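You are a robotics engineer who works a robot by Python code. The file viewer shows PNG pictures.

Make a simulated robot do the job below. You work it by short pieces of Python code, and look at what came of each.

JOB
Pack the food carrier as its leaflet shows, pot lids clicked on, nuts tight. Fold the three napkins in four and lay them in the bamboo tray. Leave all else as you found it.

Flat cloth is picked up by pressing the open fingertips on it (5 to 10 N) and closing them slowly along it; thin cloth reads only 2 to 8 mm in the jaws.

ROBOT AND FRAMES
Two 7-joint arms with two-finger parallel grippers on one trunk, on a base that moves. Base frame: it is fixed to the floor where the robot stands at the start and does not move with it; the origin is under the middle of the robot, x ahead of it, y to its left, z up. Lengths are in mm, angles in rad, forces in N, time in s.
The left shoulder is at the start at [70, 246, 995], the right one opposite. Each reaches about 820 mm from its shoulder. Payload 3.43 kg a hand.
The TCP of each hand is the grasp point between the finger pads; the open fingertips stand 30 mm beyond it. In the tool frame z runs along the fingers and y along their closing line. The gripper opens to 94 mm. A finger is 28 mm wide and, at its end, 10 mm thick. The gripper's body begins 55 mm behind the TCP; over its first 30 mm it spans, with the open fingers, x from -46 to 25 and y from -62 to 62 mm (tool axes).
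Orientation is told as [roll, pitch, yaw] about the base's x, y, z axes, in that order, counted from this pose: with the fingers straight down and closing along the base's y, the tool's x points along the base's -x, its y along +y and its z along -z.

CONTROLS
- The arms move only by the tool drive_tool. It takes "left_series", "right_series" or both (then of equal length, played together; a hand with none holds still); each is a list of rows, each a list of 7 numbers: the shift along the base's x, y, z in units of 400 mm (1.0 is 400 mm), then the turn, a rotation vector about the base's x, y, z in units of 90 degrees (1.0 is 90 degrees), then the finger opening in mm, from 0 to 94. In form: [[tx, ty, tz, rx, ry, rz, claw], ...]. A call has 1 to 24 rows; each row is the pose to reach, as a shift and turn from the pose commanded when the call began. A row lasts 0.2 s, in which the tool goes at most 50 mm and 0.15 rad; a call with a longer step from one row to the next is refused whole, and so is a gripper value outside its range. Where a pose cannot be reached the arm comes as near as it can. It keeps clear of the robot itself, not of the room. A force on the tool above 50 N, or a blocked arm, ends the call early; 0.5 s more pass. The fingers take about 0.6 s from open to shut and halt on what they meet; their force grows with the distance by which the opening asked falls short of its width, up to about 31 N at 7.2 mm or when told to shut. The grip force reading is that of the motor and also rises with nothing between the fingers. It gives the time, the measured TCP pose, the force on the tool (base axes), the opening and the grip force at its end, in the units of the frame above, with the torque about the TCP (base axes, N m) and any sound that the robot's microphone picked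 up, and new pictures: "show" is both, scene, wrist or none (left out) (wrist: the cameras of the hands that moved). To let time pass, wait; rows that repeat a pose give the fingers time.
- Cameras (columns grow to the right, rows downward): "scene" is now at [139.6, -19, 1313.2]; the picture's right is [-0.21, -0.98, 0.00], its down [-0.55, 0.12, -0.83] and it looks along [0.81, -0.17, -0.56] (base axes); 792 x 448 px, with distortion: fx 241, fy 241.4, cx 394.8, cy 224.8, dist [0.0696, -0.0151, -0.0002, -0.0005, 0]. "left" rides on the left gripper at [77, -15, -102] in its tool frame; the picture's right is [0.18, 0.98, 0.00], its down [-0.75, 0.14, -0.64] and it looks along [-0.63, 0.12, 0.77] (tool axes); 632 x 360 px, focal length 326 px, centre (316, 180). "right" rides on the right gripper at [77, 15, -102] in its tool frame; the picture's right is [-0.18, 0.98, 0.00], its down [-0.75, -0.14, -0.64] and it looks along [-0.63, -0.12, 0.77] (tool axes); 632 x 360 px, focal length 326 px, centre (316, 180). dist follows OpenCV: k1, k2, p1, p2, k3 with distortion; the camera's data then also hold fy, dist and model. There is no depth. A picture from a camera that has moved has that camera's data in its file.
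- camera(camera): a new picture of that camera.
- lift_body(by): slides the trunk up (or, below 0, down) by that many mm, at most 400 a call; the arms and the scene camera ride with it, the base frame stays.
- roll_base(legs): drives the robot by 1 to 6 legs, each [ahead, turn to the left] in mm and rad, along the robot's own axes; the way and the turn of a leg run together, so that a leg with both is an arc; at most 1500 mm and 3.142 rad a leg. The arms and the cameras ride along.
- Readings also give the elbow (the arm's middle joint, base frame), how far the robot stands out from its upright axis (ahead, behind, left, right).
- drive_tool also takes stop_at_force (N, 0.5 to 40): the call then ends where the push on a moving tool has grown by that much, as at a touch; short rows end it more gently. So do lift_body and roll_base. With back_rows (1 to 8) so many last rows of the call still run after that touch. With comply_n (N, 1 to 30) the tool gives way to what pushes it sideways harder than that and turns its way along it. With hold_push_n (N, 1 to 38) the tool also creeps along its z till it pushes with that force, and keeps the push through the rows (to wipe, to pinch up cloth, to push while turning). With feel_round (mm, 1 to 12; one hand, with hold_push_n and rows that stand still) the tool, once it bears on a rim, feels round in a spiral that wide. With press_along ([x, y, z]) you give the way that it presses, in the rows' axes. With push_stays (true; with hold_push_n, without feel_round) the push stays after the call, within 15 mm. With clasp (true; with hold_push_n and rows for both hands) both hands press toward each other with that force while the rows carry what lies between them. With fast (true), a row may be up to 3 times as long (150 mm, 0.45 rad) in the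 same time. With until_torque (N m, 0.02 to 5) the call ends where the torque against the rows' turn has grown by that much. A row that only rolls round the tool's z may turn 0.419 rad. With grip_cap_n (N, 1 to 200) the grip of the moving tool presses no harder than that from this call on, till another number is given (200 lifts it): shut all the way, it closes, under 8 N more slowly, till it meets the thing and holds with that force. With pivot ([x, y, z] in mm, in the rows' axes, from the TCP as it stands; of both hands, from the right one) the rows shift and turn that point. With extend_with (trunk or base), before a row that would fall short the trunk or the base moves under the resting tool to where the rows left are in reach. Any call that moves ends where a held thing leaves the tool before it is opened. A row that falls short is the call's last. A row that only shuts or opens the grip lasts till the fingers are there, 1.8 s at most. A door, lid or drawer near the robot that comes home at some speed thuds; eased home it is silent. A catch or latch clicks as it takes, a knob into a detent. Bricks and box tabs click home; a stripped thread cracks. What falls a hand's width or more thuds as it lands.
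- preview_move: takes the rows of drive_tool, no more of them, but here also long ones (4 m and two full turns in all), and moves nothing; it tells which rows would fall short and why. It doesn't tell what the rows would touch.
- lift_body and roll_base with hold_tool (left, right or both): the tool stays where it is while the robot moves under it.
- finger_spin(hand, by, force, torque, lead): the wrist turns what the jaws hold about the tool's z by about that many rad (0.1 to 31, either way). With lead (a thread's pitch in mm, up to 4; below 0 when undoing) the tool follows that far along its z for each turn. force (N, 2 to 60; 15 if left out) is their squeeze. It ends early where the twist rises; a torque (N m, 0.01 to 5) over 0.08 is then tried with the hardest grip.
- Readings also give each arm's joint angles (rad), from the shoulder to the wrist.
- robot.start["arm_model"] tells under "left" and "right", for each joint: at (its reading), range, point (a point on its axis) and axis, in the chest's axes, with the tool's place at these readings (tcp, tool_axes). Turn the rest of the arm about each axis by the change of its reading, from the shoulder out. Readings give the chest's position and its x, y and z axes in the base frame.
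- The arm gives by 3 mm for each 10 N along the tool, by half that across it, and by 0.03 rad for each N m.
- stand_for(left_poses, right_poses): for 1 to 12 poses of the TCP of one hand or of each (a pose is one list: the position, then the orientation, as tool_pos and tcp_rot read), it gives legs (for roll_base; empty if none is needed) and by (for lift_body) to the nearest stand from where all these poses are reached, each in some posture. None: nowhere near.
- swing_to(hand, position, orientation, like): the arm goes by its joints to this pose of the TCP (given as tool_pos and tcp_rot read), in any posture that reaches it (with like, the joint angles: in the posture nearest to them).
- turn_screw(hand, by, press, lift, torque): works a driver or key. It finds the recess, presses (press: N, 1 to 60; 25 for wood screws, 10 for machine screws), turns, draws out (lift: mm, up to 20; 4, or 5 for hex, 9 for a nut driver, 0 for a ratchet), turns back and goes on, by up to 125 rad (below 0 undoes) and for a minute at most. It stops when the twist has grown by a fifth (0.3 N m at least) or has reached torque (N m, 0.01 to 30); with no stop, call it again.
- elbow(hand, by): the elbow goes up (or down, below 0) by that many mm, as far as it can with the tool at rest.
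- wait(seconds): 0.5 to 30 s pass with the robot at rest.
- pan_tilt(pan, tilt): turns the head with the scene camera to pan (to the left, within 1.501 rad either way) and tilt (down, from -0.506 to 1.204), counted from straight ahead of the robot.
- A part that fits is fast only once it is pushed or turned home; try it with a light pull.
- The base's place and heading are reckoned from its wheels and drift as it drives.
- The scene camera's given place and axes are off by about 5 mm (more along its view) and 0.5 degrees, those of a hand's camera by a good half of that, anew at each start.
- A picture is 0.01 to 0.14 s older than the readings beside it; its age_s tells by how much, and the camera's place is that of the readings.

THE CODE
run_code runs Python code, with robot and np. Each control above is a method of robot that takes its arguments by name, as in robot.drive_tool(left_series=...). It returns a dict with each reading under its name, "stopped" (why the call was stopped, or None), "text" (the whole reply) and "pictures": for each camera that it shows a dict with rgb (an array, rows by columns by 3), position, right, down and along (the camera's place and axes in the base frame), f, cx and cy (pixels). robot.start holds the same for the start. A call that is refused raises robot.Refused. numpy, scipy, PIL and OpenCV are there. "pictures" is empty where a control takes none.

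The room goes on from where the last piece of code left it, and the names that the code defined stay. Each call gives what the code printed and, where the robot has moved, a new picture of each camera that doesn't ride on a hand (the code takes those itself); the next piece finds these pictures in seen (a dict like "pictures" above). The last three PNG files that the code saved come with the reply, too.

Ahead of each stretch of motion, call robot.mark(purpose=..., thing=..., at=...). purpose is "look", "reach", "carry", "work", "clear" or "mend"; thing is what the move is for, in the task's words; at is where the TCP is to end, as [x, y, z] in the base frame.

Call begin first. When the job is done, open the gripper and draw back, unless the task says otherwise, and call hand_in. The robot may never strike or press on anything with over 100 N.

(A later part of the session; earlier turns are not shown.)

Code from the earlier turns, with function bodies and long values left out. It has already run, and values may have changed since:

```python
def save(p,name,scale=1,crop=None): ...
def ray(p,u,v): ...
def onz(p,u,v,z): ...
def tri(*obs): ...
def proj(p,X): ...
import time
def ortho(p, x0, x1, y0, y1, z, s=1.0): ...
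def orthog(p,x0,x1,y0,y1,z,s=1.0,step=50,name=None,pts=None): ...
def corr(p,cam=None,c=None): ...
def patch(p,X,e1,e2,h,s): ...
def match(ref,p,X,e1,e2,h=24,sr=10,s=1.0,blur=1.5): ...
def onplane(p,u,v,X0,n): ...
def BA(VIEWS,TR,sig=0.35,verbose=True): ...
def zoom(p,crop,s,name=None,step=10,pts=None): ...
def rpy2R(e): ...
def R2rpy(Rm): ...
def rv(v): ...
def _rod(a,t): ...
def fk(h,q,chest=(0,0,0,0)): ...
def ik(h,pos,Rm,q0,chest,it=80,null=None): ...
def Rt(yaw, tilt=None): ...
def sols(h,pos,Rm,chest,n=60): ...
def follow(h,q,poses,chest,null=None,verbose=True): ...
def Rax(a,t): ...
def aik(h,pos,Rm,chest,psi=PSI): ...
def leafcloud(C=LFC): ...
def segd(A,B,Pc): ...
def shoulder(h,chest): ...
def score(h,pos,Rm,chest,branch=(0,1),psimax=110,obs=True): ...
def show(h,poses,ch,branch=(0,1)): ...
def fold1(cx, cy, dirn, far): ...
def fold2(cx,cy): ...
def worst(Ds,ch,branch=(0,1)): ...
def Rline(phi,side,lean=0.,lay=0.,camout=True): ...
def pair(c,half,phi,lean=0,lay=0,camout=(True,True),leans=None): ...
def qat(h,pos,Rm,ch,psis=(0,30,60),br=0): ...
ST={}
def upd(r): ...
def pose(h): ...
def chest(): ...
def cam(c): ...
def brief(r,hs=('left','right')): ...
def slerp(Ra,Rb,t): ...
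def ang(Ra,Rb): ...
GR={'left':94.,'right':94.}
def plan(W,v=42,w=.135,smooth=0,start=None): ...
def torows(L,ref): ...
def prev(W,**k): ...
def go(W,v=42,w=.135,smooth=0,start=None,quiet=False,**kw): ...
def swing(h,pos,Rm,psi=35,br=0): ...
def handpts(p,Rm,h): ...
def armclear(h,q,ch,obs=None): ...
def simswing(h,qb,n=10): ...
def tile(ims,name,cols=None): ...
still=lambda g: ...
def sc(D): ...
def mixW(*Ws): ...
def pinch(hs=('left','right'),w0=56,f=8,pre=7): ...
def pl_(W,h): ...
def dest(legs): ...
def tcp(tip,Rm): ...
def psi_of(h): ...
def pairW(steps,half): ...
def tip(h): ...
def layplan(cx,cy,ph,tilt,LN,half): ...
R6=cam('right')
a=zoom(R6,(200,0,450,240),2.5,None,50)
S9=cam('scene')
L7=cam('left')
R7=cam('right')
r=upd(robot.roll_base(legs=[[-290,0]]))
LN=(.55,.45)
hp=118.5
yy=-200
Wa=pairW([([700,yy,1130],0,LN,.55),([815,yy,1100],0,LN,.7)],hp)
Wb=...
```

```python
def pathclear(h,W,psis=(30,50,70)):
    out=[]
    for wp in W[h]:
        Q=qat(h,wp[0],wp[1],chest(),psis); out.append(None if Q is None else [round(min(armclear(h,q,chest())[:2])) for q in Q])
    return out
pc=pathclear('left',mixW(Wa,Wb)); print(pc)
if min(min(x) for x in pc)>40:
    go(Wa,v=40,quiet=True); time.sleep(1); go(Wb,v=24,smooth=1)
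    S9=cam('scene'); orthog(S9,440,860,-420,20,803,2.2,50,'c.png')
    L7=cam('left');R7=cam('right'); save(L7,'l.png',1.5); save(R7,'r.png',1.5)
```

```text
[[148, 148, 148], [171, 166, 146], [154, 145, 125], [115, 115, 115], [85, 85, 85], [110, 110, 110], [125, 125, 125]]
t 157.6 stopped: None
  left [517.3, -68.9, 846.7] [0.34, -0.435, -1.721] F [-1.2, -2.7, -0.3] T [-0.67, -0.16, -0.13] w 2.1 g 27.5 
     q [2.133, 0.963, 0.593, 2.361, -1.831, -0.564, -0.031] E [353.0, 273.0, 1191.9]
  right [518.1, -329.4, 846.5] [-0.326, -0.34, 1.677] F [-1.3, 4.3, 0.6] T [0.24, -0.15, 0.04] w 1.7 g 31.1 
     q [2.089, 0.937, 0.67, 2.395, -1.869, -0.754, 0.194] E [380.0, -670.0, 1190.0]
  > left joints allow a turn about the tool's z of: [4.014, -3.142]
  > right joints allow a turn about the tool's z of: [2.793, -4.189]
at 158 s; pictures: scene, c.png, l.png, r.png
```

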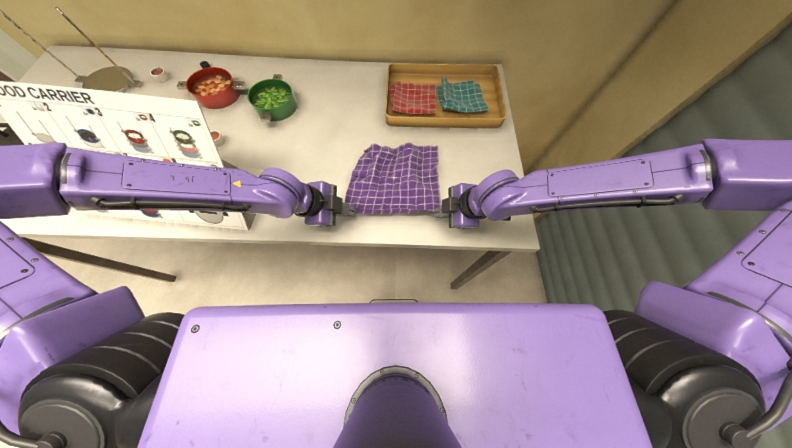

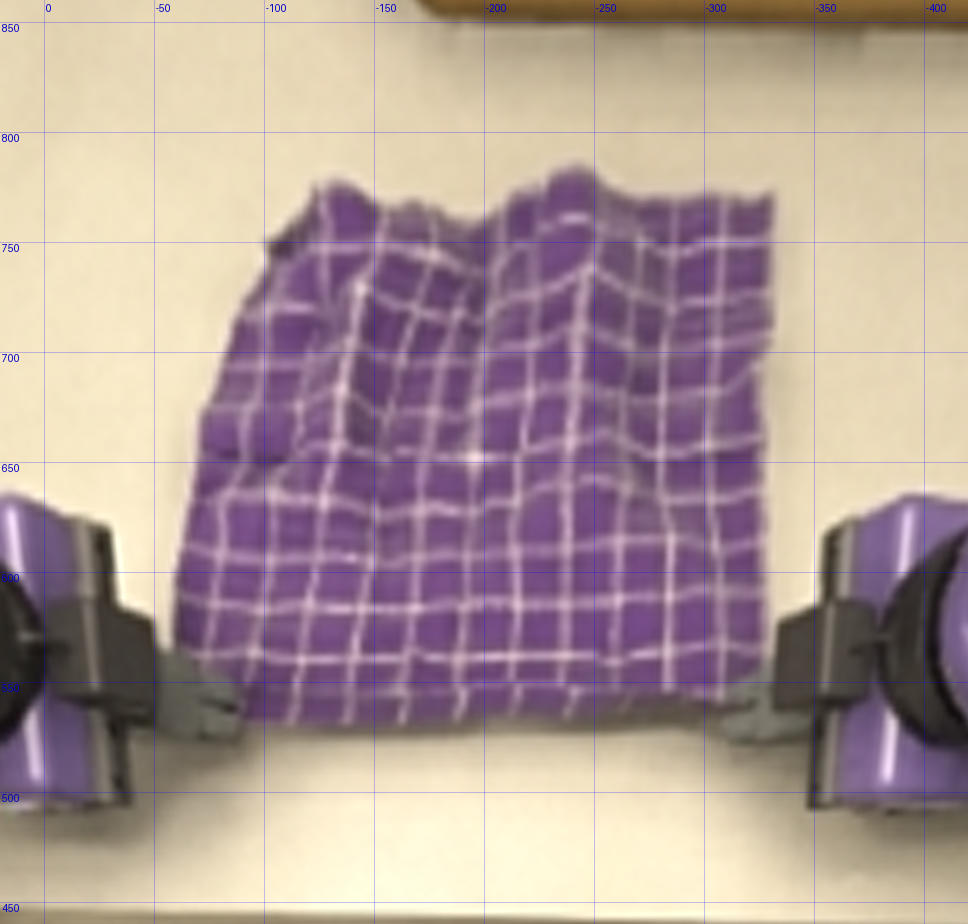

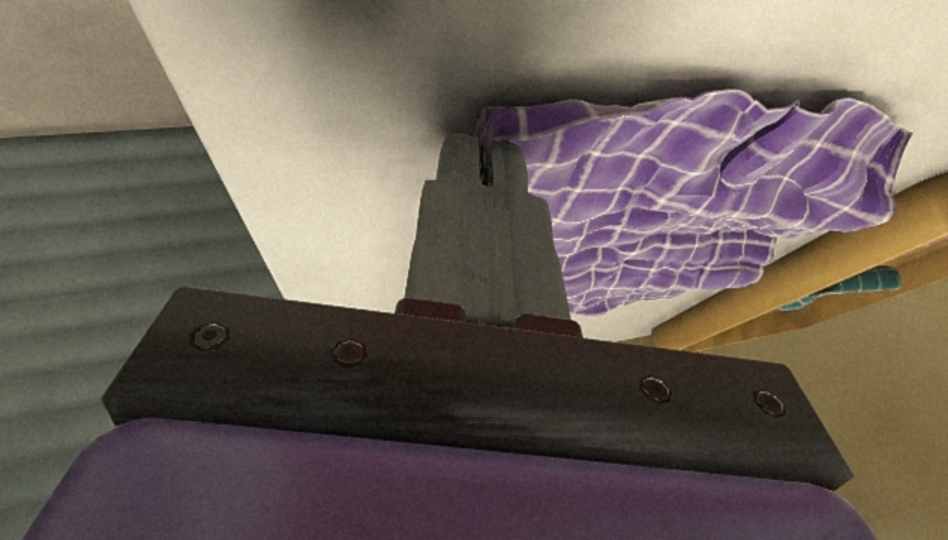

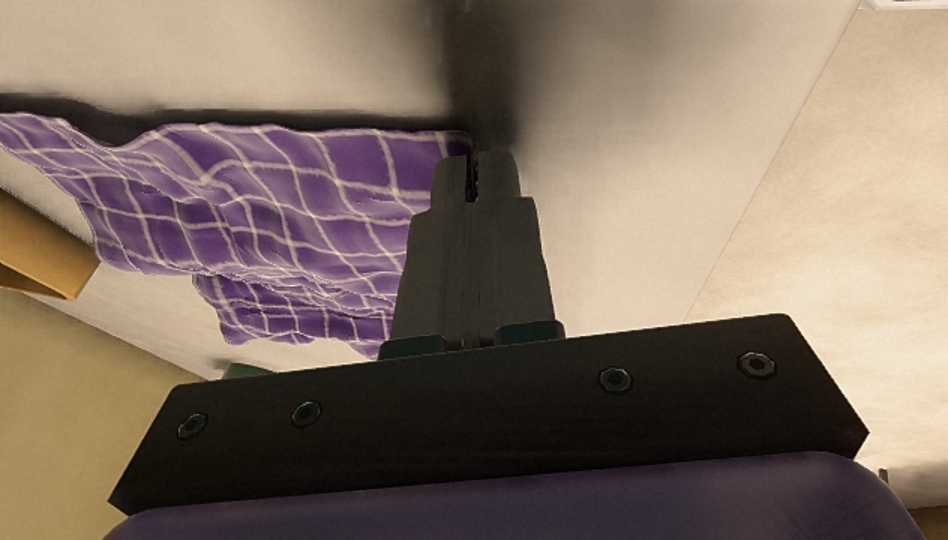

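```python
robot.mark(purpose='clear',thing='purple napkin',at=[560,-340,940])
ln=(.45,.35)
W=pairW([([512,yy,818],0,ln,.3)],hp-2)
W=mixW(W,pairW([([512,yy,818],0,ln,.3,20,2)],hp-2),pairW([([495,yy,835],0,ln,.25,24,2)],hp+12),pairW([([510,yy,880],0,(.3,.25),.1,40),([580,yy,915],0,(.1,.1),0,40)],hp+25))
if prev(W,v=28): go(W,v=28)
S9=cam('scene'); L7=cam('left');R7=cam('right')
tile([orthog(p,440,820,-400,0,805,1.9,50) for p in (L7,R7,S9)],'c.png',2); save(L7,'l.png',1.5); save(R7,'r.png',1.5)
```

```text
preview 10 rows: every row is in reach
t 160.6 stopped: None
  left [580.7, -51.7, 944.2] [-0.007, -0.082, -1.571] F [-0.6, 1.0, 0.0] T [-0.18, -0.09, 0.01] w 40.3 g 0.1 
     q [2.347, 0.604, 0.73, 1.965, -0.67, -1.201, -0.328] E [383.0, 193.0, 1277.0]
  right [579.1, -346.6, 944.3] [0.009, -0.096, 1.573] F [-0.6, -0.4, 0.5] T [0.06, -0.1, -0.02] w 39.7 g 0.0 
     q [2.293, 0.693, 0.805, 2.002, -0.735, -1.264, -0.227] E [396.0, -616.0, 1259.0]
  > left joints allow a turn about the tool's z of: [3.142, -4.363]
  > right joints allow a turn about the tool's z of: [4.363, -3.142]
at 161 s; pictures: scene, c.png, l.png, r.png
```

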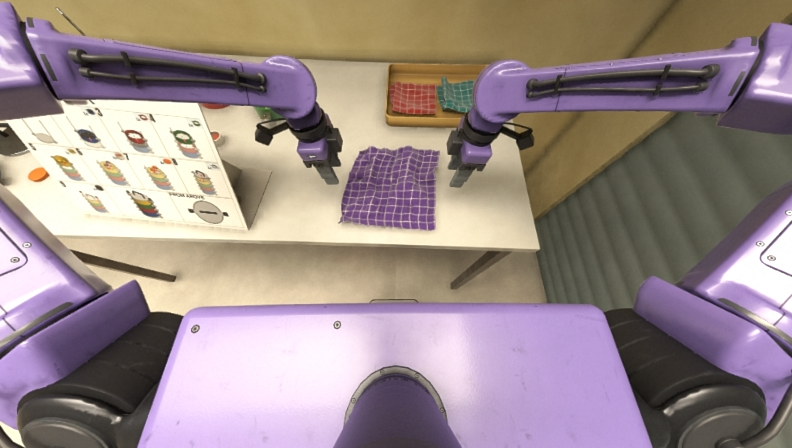

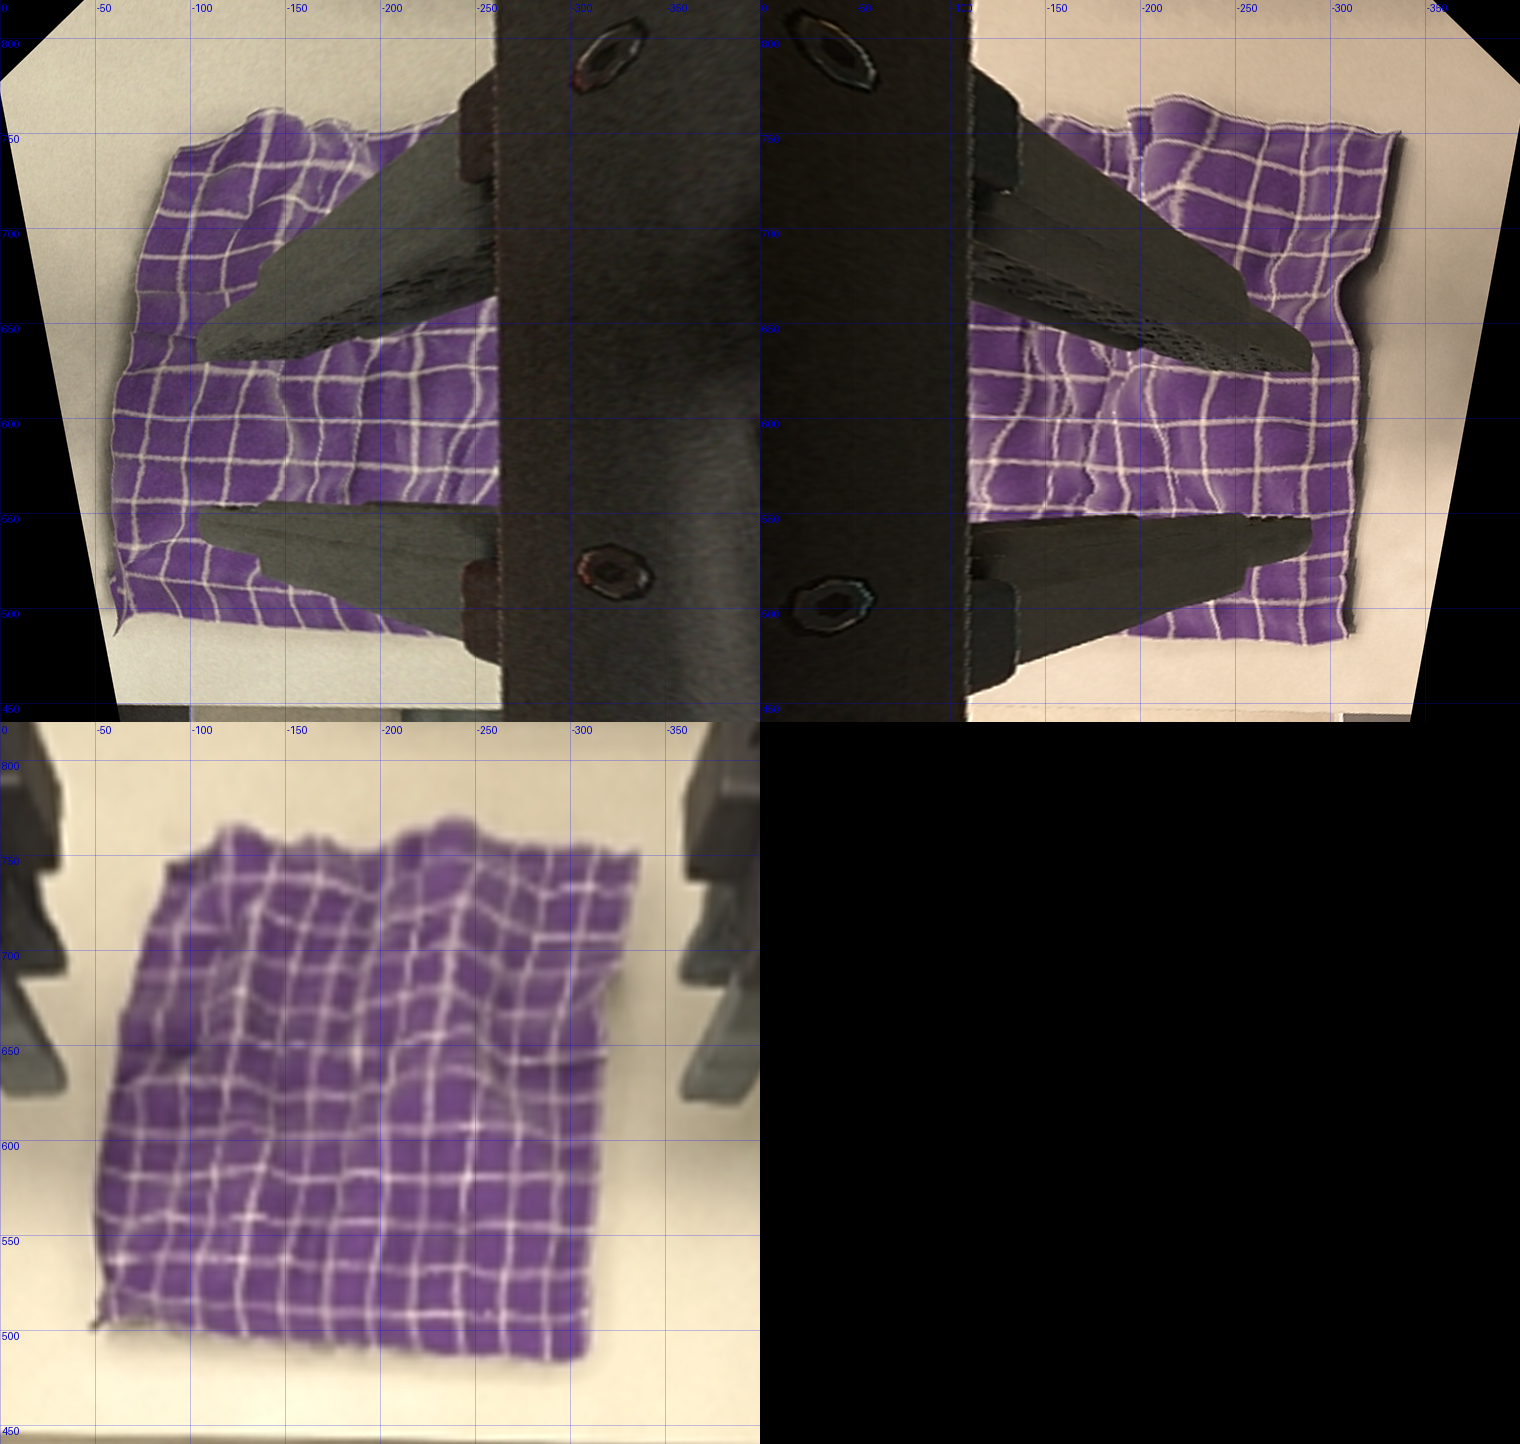

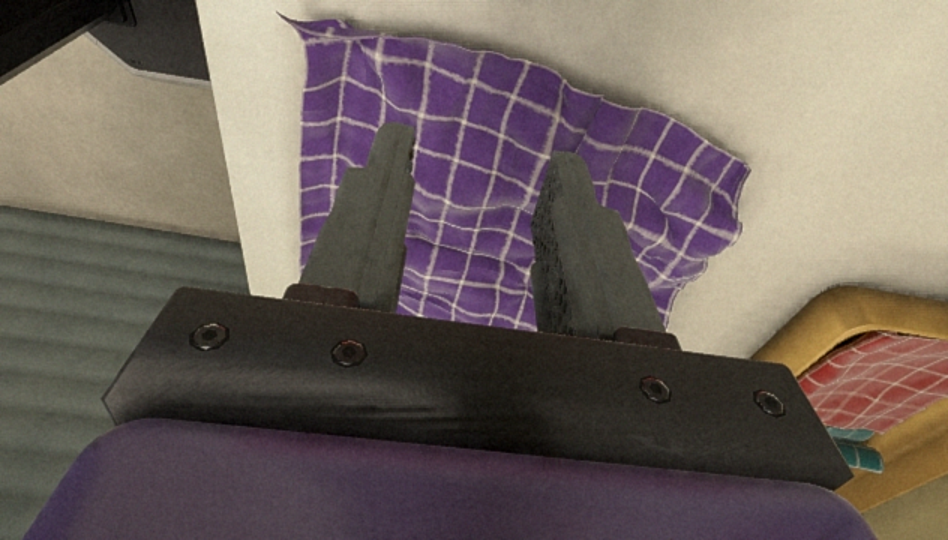

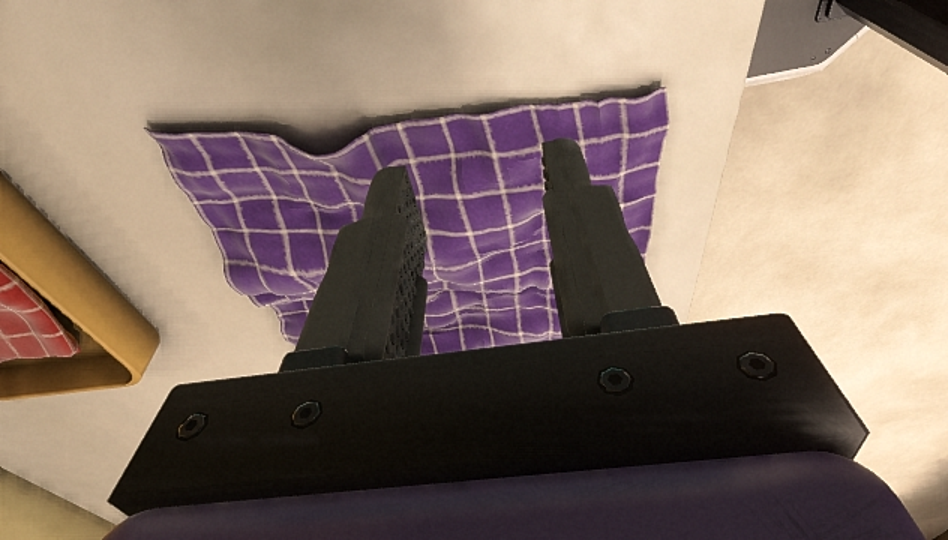

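```python
CAMOUT=(True,True)
robot.mark(purpose='reach',thing='purple napkin (first fold)',at=[617,-294,831])
c0=np.array([618,-189,800.]); hp=105
W=pairW([(c0+[0,0,60],-.01,0,0,54),(c0+[0,0,22],-.01,0,0,54),(c0+[0,0,7],-.01,0,0,54)],hp)
if prev(W):
    go(W,v=35,quiet=True)
    robot.mark(purpose='work',thing='purple napkin (first fold)',at=[720,-300,975])
    pinch(w0=54,f=7)
    L3=cam('left');R3=cam('right'); tile([zoom(L3,(0,0,632,250),1.2,step=100),zoom(R3,(0,0,632,250),1.2,step=100)],'a.png')
    W=mixW(pairW([(c0+[0,0,30],0,0,0)],hp+1),pairW([(c0+[25,-3,110],0,0,0),([735,-200,940],0,0,.15)],hp+4))
    if prev(W,v=30): go(W,v=30,smooth=1)
    time.sleep(.5); zoom(cam('scene'),(300,60,500,220),5,'c.png',50)
```

```text
preview 5 rows: every row is in reach
t 171.7 stopped: None
  left [618.6, -84.6, 830.4] [0.005, -0.002, -1.578] F [-0.2, 0.6, 6.6] T [0.03, -0.06, 0.04] w 2.7 g 29.7 
     q [2.037, 0.339, 0.709, 1.714, -0.85, -1.026, -0.305] E [451.0, 125.0, 1223.0]
  right [616.8, -294.0, 831.5] [-0.009, 0.002, 1.562] F [1.0, -0.8, 6.5] T [-0.02, 0.07, 0.02] w 6.1 g 3.5 
     q [1.995, 0.347, 0.78, 1.721, -0.902, -1.082, -0.168] E [467.0, -525.0, 1213.0]
  > left joints allow a turn about the tool's z of: [2.967, -3.665]
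  > right joints allow a turn about the tool's z of: [3.84, -3.142]
preview 8 rows: every row is in reach
t 173.9 stopped: None
  left [730.7, -90.1, 967.0] [0.143, 0.0, -1.571] F [-0.7, 0.3, 0.1] T [-0.07, -0.1, -0.01] w 2.7 g 29.6 
     q [2.126, 0.265, 0.822, 1.328, -0.6, -1.316, -0.456] E [445.0, 101.0, 1251.0]
  right [731.0, -309.6, 966.0] [-0.138, -0.005, 1.574] F [0.0, -0.4, -0.3] T [0.07, 0.02, 0.01] w 2.3 g 30.9 
     q [2.098, 0.33, 0.883, 1.361, -0.667, -1.356, -0.384] E [456.0, -519.0, 1243.0]
  > left joints allow a turn about the tool's z of: [2.793, -4.014]
  > right joints allow a turn about the tool's z of: [4.014, -2.967]
at 175 s; pictures: scene, a.png, c.png
```

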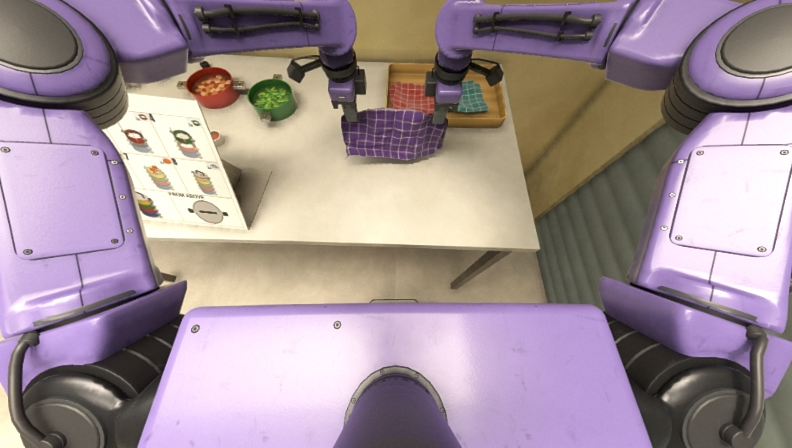

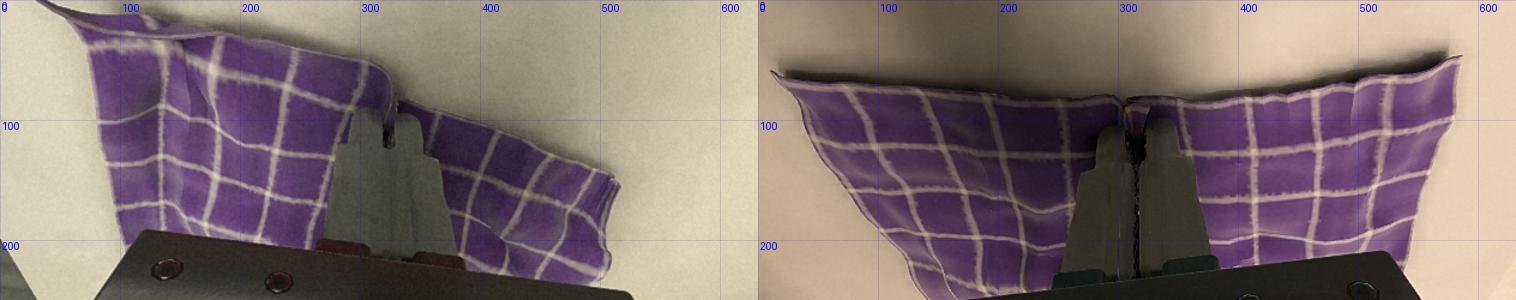

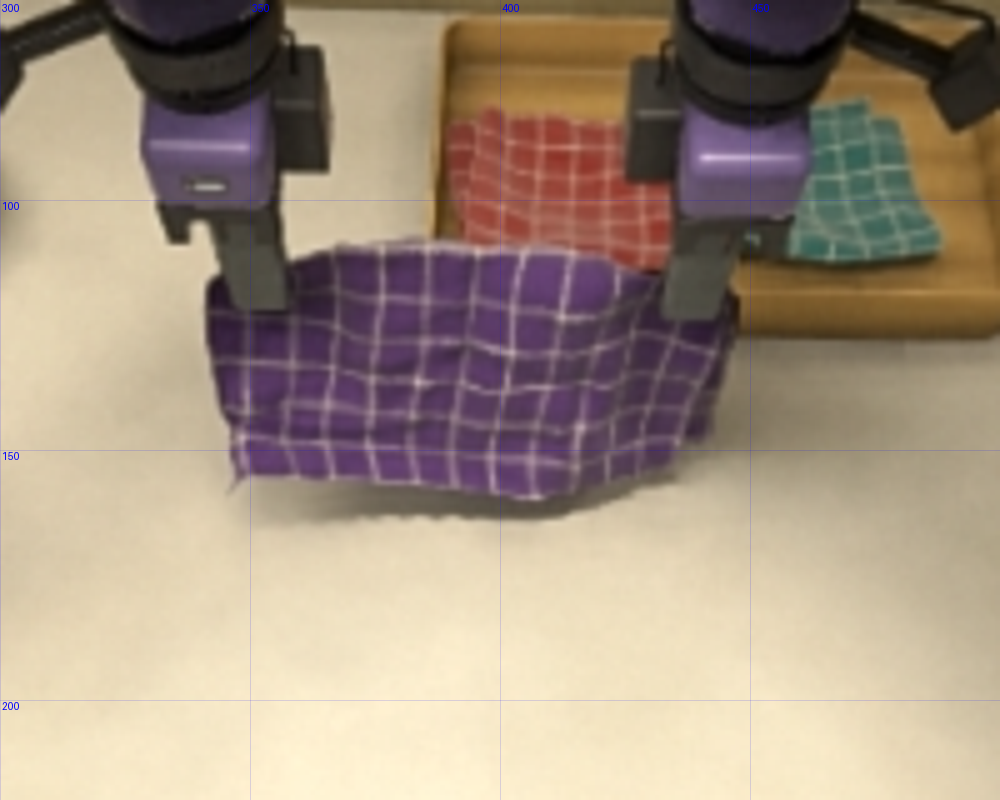

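```python
L3=cam('left');R3=cam('right'); a=[zoom(L3,(100,0,500,250),1.8,step=100),zoom(R3,(100,0,500,250),1.8,step=100)]
robot.mark(purpose='work',thing='purple napkin (first fold)',at=[560,-312,840])
hp=113
W2=pairW([([735,-200,915],0,0,.25),([695,-200,892],0,0,.3),([615,-200,830],0,0,.42),([578,-200,814],0,0,.5)],hp)
if prev(W2,v=22,smooth=1):
    go(W2,v=22,smooth=1)
    L3=cam('left');R3=cam('right'); tile(a+[zoom(L3,(200,0,600,250),1.8,step=100),zoom(R3,(50,0,450,250),1.8,step=100)],'a.png',2)
```

```text
preview 12 rows: every row is in reach
t 178.4 stopped: None
  left [564.0, -87.4, 839.5] [0.503, 0.002, -1.569] F [1.8, 0.0, 1.4] T [-0.07, 0.3, -0.06] w 2.7 g 30.0 
     q [2.286, 0.202, 0.538, 2.239, -1.941, -0.798, 0.819] E [425.0, 89.0, 1288.0]
  right [563.3, -313.2, 840.5] [-0.504, -0.004, 1.564] F [-0.7, -0.6, -1.4] T [0.23, -0.13, 0.11] w 2.3 g 31.3 
     q [2.215, 0.325, 0.604, 2.26, -1.902, -0.948, 0.81] E [442.0, -523.0, 1267.0]
  > left joints allow a turn about the tool's z of: [1.92, -2.443]
  > right joints allow a turn about the tool's z of: [2.269, -2.618]
at 178 s; pictures: scene, a.png
```

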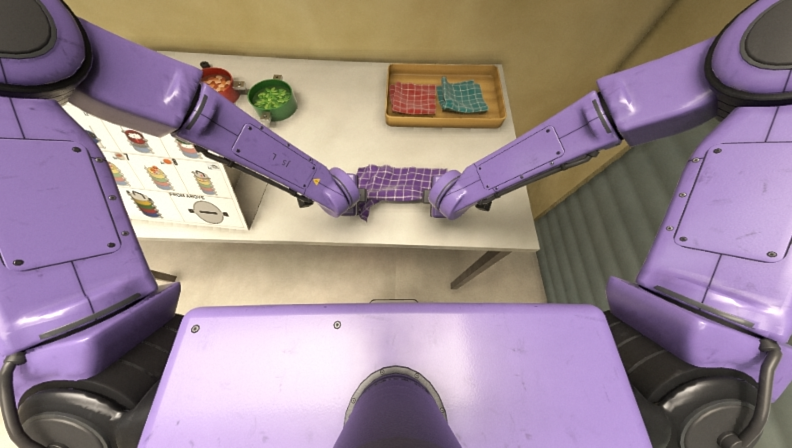

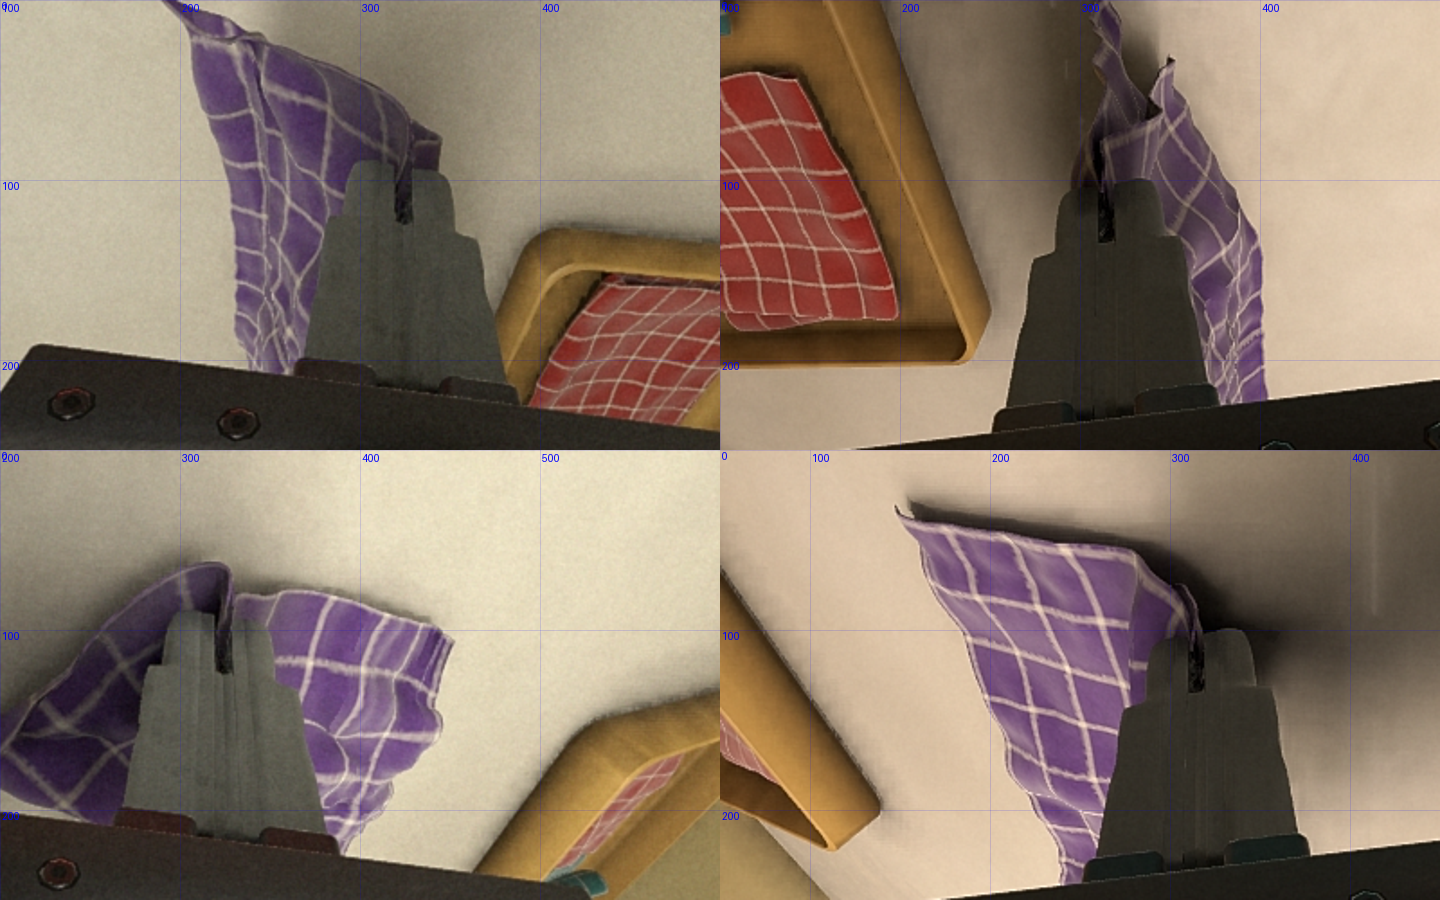

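```python
robot.mark(purpose='mend',thing='purple napkin (first fold)',at=[545,-314,970])
hp=115
W=pairW([([590,-200,880],0,0,.25),([545,-200,938],0,0,-.2)],hp)
W2=pairW([([545,-200,915],0,0,-.25),([585,-200,892],0,0,-.3),([660,-200,830],0,0,-.35),([695,-200,813],0,0,-.35)],hp)
if prev(mixW(W,W2),v=25):
    go(W,v=28,smooth=1); time.sleep(1)
    L3=cam('left');R3=cam('right'); tile([zoom(L3,(100,0,550,250),1.6,step=100),zoom(R3,(100,0,550,250),1.6,step=100)],'a.png')
    zoom(cam('scene'),(290,110,510,260),5,'c.png',50)
```

```text
preview 16 rows: every row is in reach
t 180.9 stopped: None
  left [551.1, -85.7, 968.0] [-0.199, -0.009, -1.573] F [-0.7, -1.3, -1.4] T [-0.09, -0.06, 0.05] w 2.7 g 29.7 
     q [2.393, 0.415, 0.738, 1.883, -0.321, -1.384, -0.323] E [393.0, 144.0, 1304.0]
  right [551.3, -314.4, 967.2] [0.197, 0.003, 1.574] F [1.0, 2.2, 0.9] T [-0.03, 0.06, 0.01] w 2.3 g 30.9 
     q [2.346, 0.482, 0.801, 1.906, -0.387, -1.436, -0.208] E [409.0, -562.0, 1290.0]
  > left joints allow a turn about the tool's z of: [3.84, -3.142]
  > right joints allow a turn about the tool's z of: [3.491, -3.84]
at 181 s; pictures: scene, a.png, c.png
```

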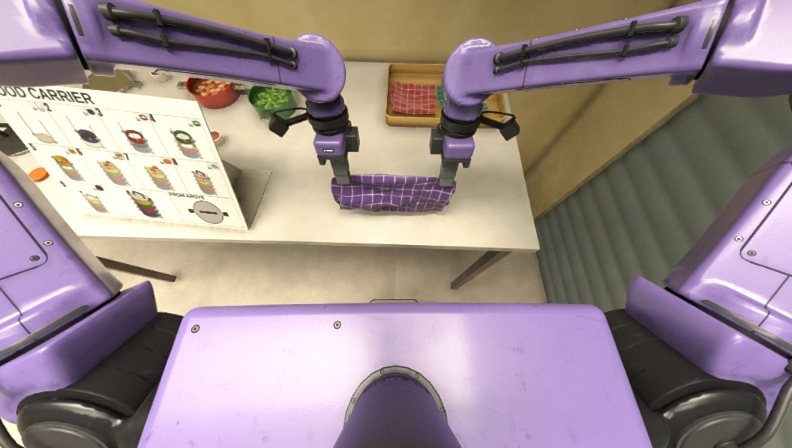

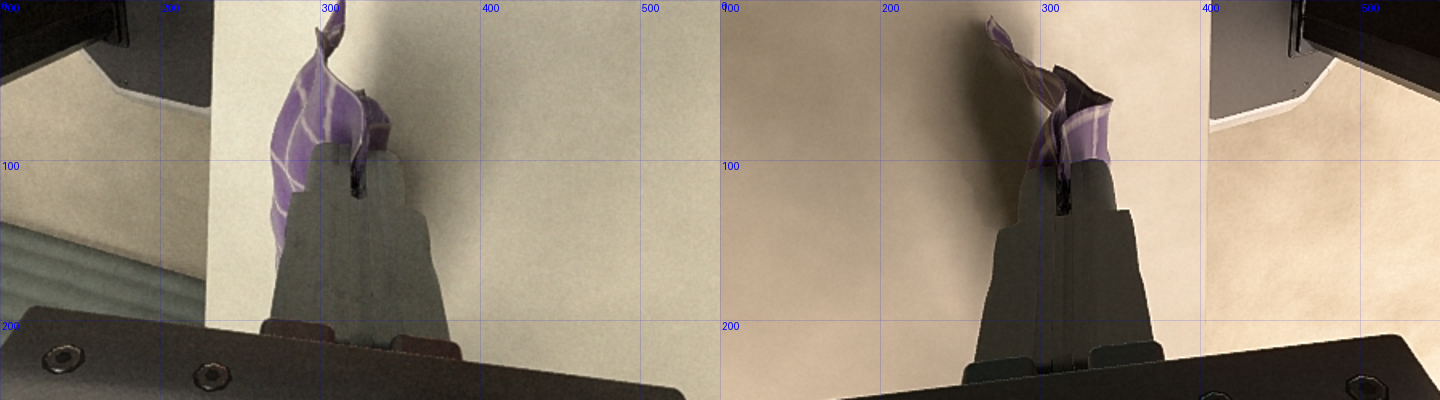

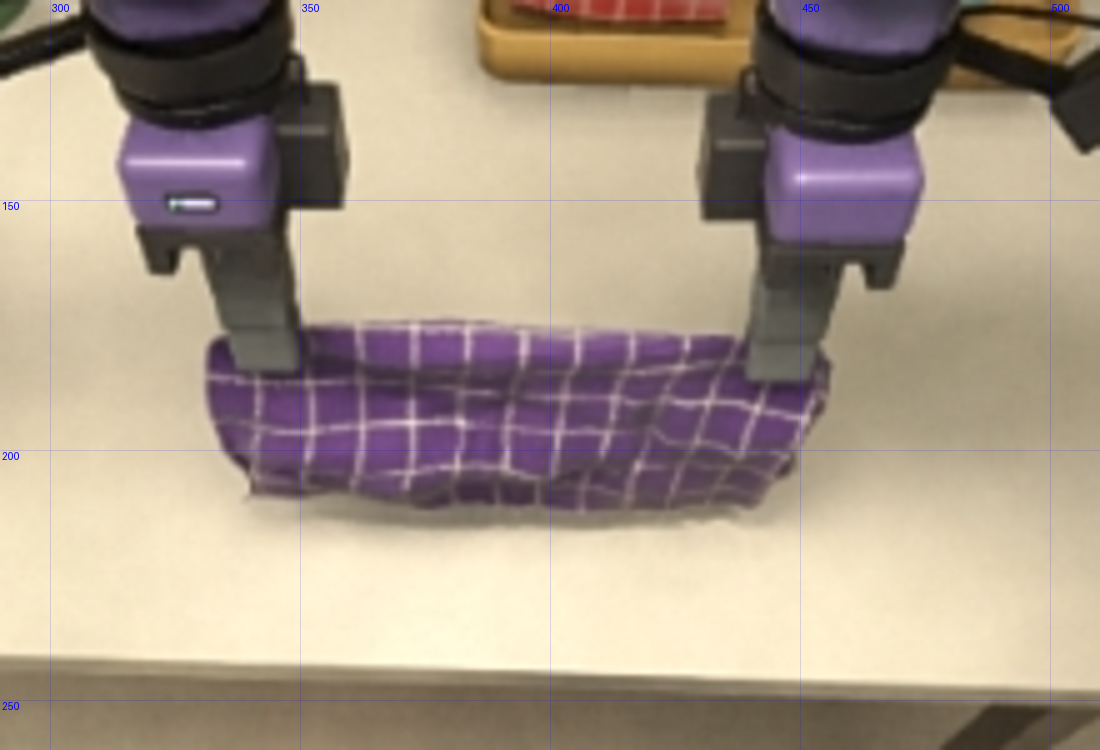

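```python
chb=chest()
for z in (200,300,400):
    print(z,[ (onz(L3,u,v,z)[:2]-np.array(chb[:2])).round(0) for u,v in [(152,32),(172,58),(228,68)]],[ (onz(R3,u,v,z)[:2]-np.array(chb[:2])).round(0) for u,v in [(487,38),(465,62),(408,79)]])
robot.mark(purpose='work',thing='purple napkin (first fold)',at=[560,-314,840])
hp=114.5
W=pairW([([650,-200,945],0,0,.1),([750,-200,940],0,0,.35)],hp)
W2=pairW([([750,-200,912],0,0,.4),([705,-200,892],0,0,.4),([618,-200,830],0,0,.45),([578,-200,814],0,0,.5)],hp)
if prev(mixW(W,W2),v=25):
    go(W,v=32,smooth=1); time.sleep(1)
    L3=cam('left');R3=cam('right'); tile([zoom(L3,(100,0,550,250),1.6,step=100),zoom(R3,(100,0,550,250),1.6,step=100)],'a.png')
```

```text
200 [array([-166., -168.]), array([-113., -230.]), array([  60., -216.])] [array([-179.,  173.]), array([-120.,  228.]), array([ 56., 236.])]
300 [array([ -98., -127.]), array([ -51., -181.]), array([ 103., -169.])] [array([-109.,  132.]), array([-57., 181.]), array([ 99., 188.])]
400 [array([-30., -86.]), array([  11., -133.]), array([ 145., -122.])] [array([-40.,  91.]), array([  6., 133.]), array([141., 139.])]
preview 19 rows: every row is in reach
t 183.4 stopped: None
  left [739.3, -85.3, 967.9] [0.349, 0.002, -1.567] F [0.8, -2.2, 0.7] T [-0.11, 0.14, -0.02] w 2.7 g 29.7 
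     q [2.243, 0.26, 0.7, 1.494, -0.812, -1.009, -0.408] E [429.0, 102.0, 1278.0]
  right [739.3, -315.5, 968.4] [-0.351, 0.0, 1.576] F [-1.5, 1.3, -0.9] T [0.22, -0.2, 0.08] w 2.3 g 31.2 
     q [2.206, 0.347, 0.778, 1.532, -0.913, -1.082, -0.314] E [441.0, -526.0, 1267.0]
  > left joints allow a turn about the tool's z of: [2.793, -3.491]
  > right joints allow a turn about the tool's z of: [4.014, -2.793]
at 185 s; pictures: scene, a.png
```

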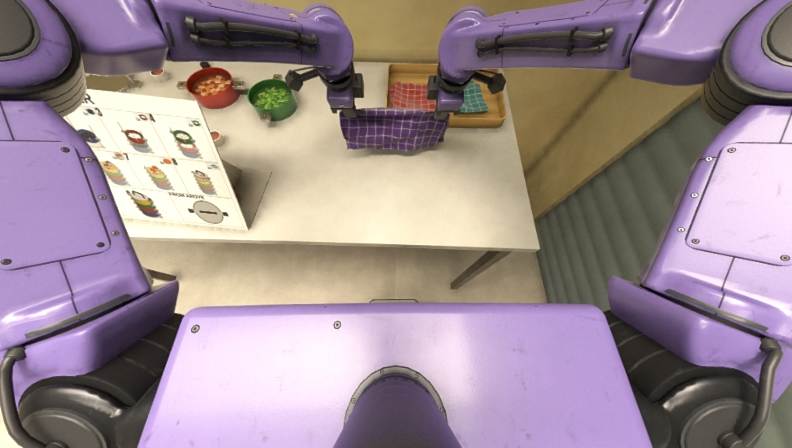

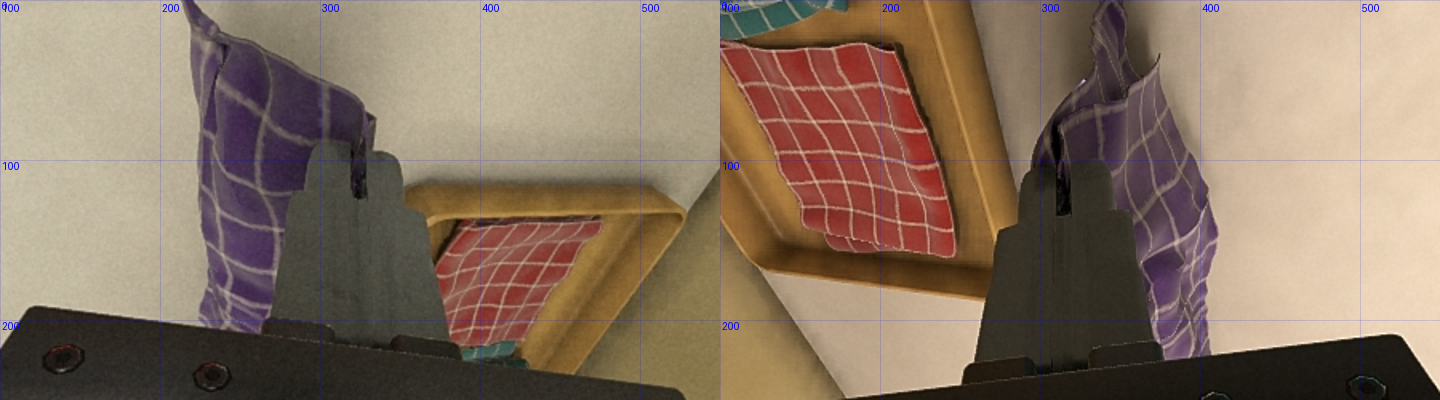

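```python
for h,p,s in (('left',L3,1),('right',R3,-1)):
    t=tip(h); print(h,proj(p,[t+[dx,s*22,-105] for dx in (-40,-20,0,20,40)]).round(0).tolist())
S9=cam('scene'); zoom(S9,(320,90,470,180),7,'c.png',20,pts=proj(S9,[[750,y,828] for y in range(-340,-50,20)]))
```

```text
left [[206.0, -8.0], [239.0, -4.0], [271.0, -0.0], [300.0, 3.0], [327.0, 7.0]]
right [[430.0, 5.0], [396.0, 9.0], [365.0, 12.0], [335.0, 14.0], [308.0, 17.0]]
at 186 s; pictures: c.png
```

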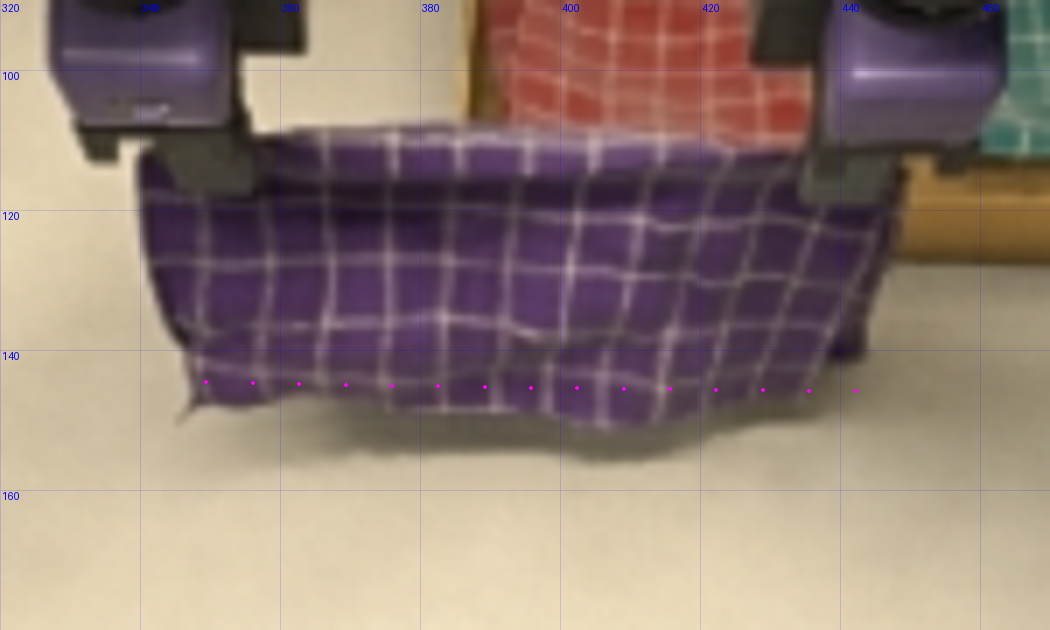

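```python
W2=pairW([([760,-200,905],0,0,.55),([690,-200,892],0,0,.55),([660,-200,872],0,0,.55)],hp)
go(W2,v=22)
L3=cam('left');R3=cam('right'); tile([zoom(L3,(100,0,550,250),1.6,step=100),zoom(R3,(100,0,550,250),1.6,step=100)],'a.png')
S9=cam('scene'); zoom(S9,(320,120,470,220),7,'c.png',20)
```

```text
t 188.0 stopped: None
  left [644.1, -85.6, 897.8] [0.55, 0.004, -1.571] F [1.1, -0.6, 1.2] T [-0.11, 0.22, -0.09] w 2.7 g 29.0 
     q [2.457, 0.079, 0.447, 2.04, -1.639, -0.52, 0.421] E [396.0, 55.0, 1326.0]
  right [644.7, -314.4, 897.5] [-0.546, -0.004, 1.566] F [-1.7, -0.3, -1.8] T [0.3, -0.27, 0.19] w 2.3 g 30.5 
     q [2.354, 0.286, 0.567, 2.058, -1.651, -0.763, 0.438] E [421.0, -513.1, 1300.0]
  > left joints allow a turn about the tool's z of: [3.316, -2.618]
  > right joints allow a turn about the tool's z of: [2.618, -3.491]
at 188 s; pictures: scene, a.png, c.png
```

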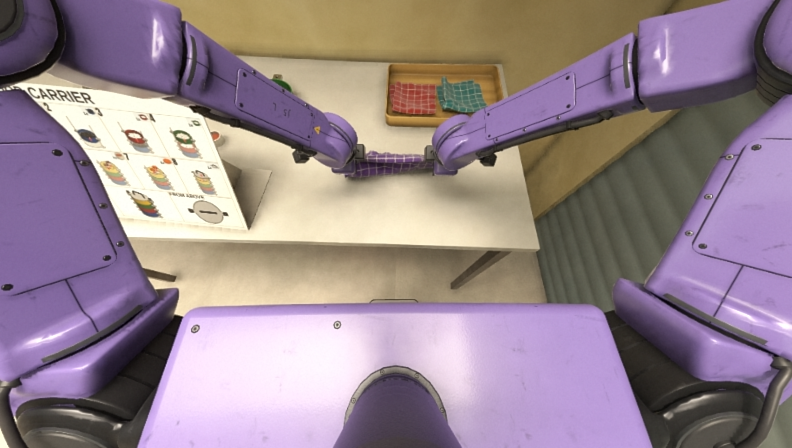

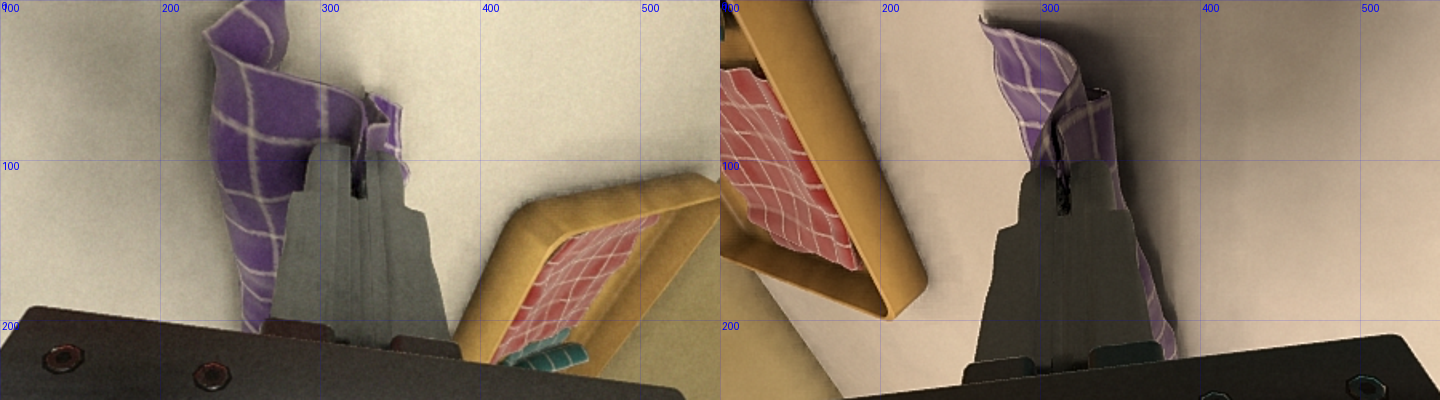

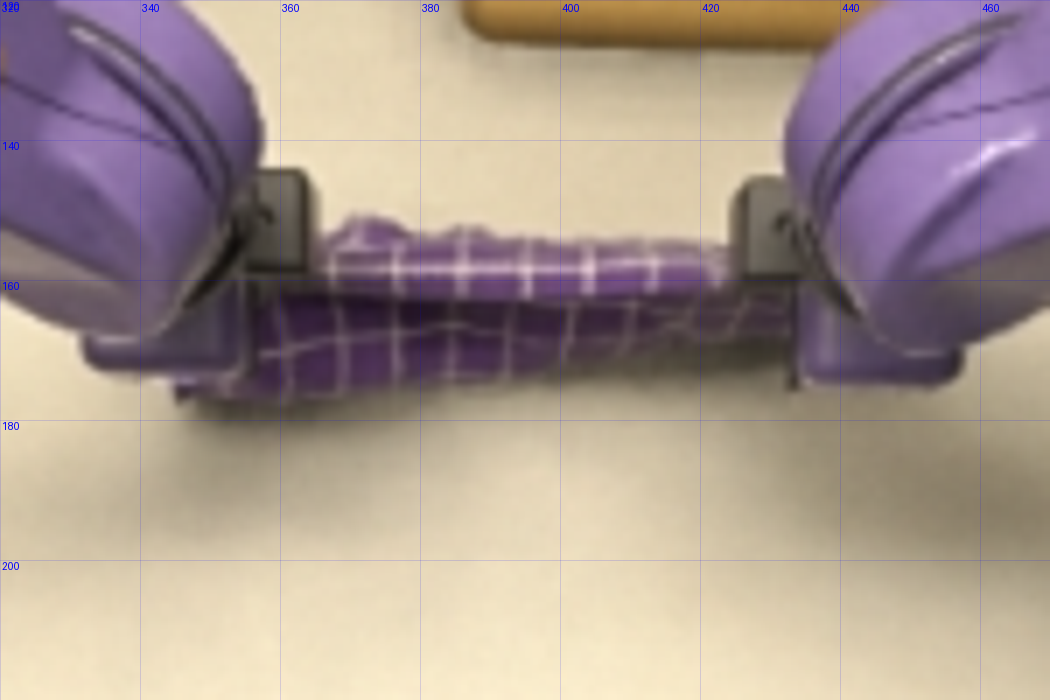

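```python
W2=pairW([([625,-200,855],0,0,.52),([590,-200,830],0,0,.48),([565,-200,814],0,0,.45)],hp)
if prev(W2,v=20): go(W2,v=20)
L3=cam('left');R3=cam('right'); tile([zoom(L3,(150,0,600,250),1.6,step=100),zoom(R3,(50,0,500,250),1.6,step=100)],'a.png')
S9=cam('scene'); zoom(S9,(320,140,470,240),7,'c.png',20)
```

```text
preview 7 rows: every row is in reach
t 189.9 stopped: None
  left [552.4, -84.8, 840.8] [0.45, -0.005, -1.566] F [1.5, -2.2, 1.8] T [-0.05, 0.29, -0.04] w 2.7 g 29.6 
     q [2.377, 0.103, 0.482, 2.262, -1.916, -0.637, 0.819] E [412.0, 62.0, 1309.0]
  right [551.6, -314.1, 841.4] [-0.449, 0.0, 1.574] F [-0.8, 0.5, -0.9] T [0.31, -0.13, 0.15] w 2.3 g 31.2 
     q [2.288, 0.262, 0.562, 2.278, -1.847, -0.831, 0.764] E [434.0, -506.0, 1286.0]
  > left joints allow a turn about the tool's z of: [1.571, -2.443]
  > right joints allow a turn about the tool's z of: [2.269, -2.618]
at 190 s; pictures: scene, a.png, c.png
```

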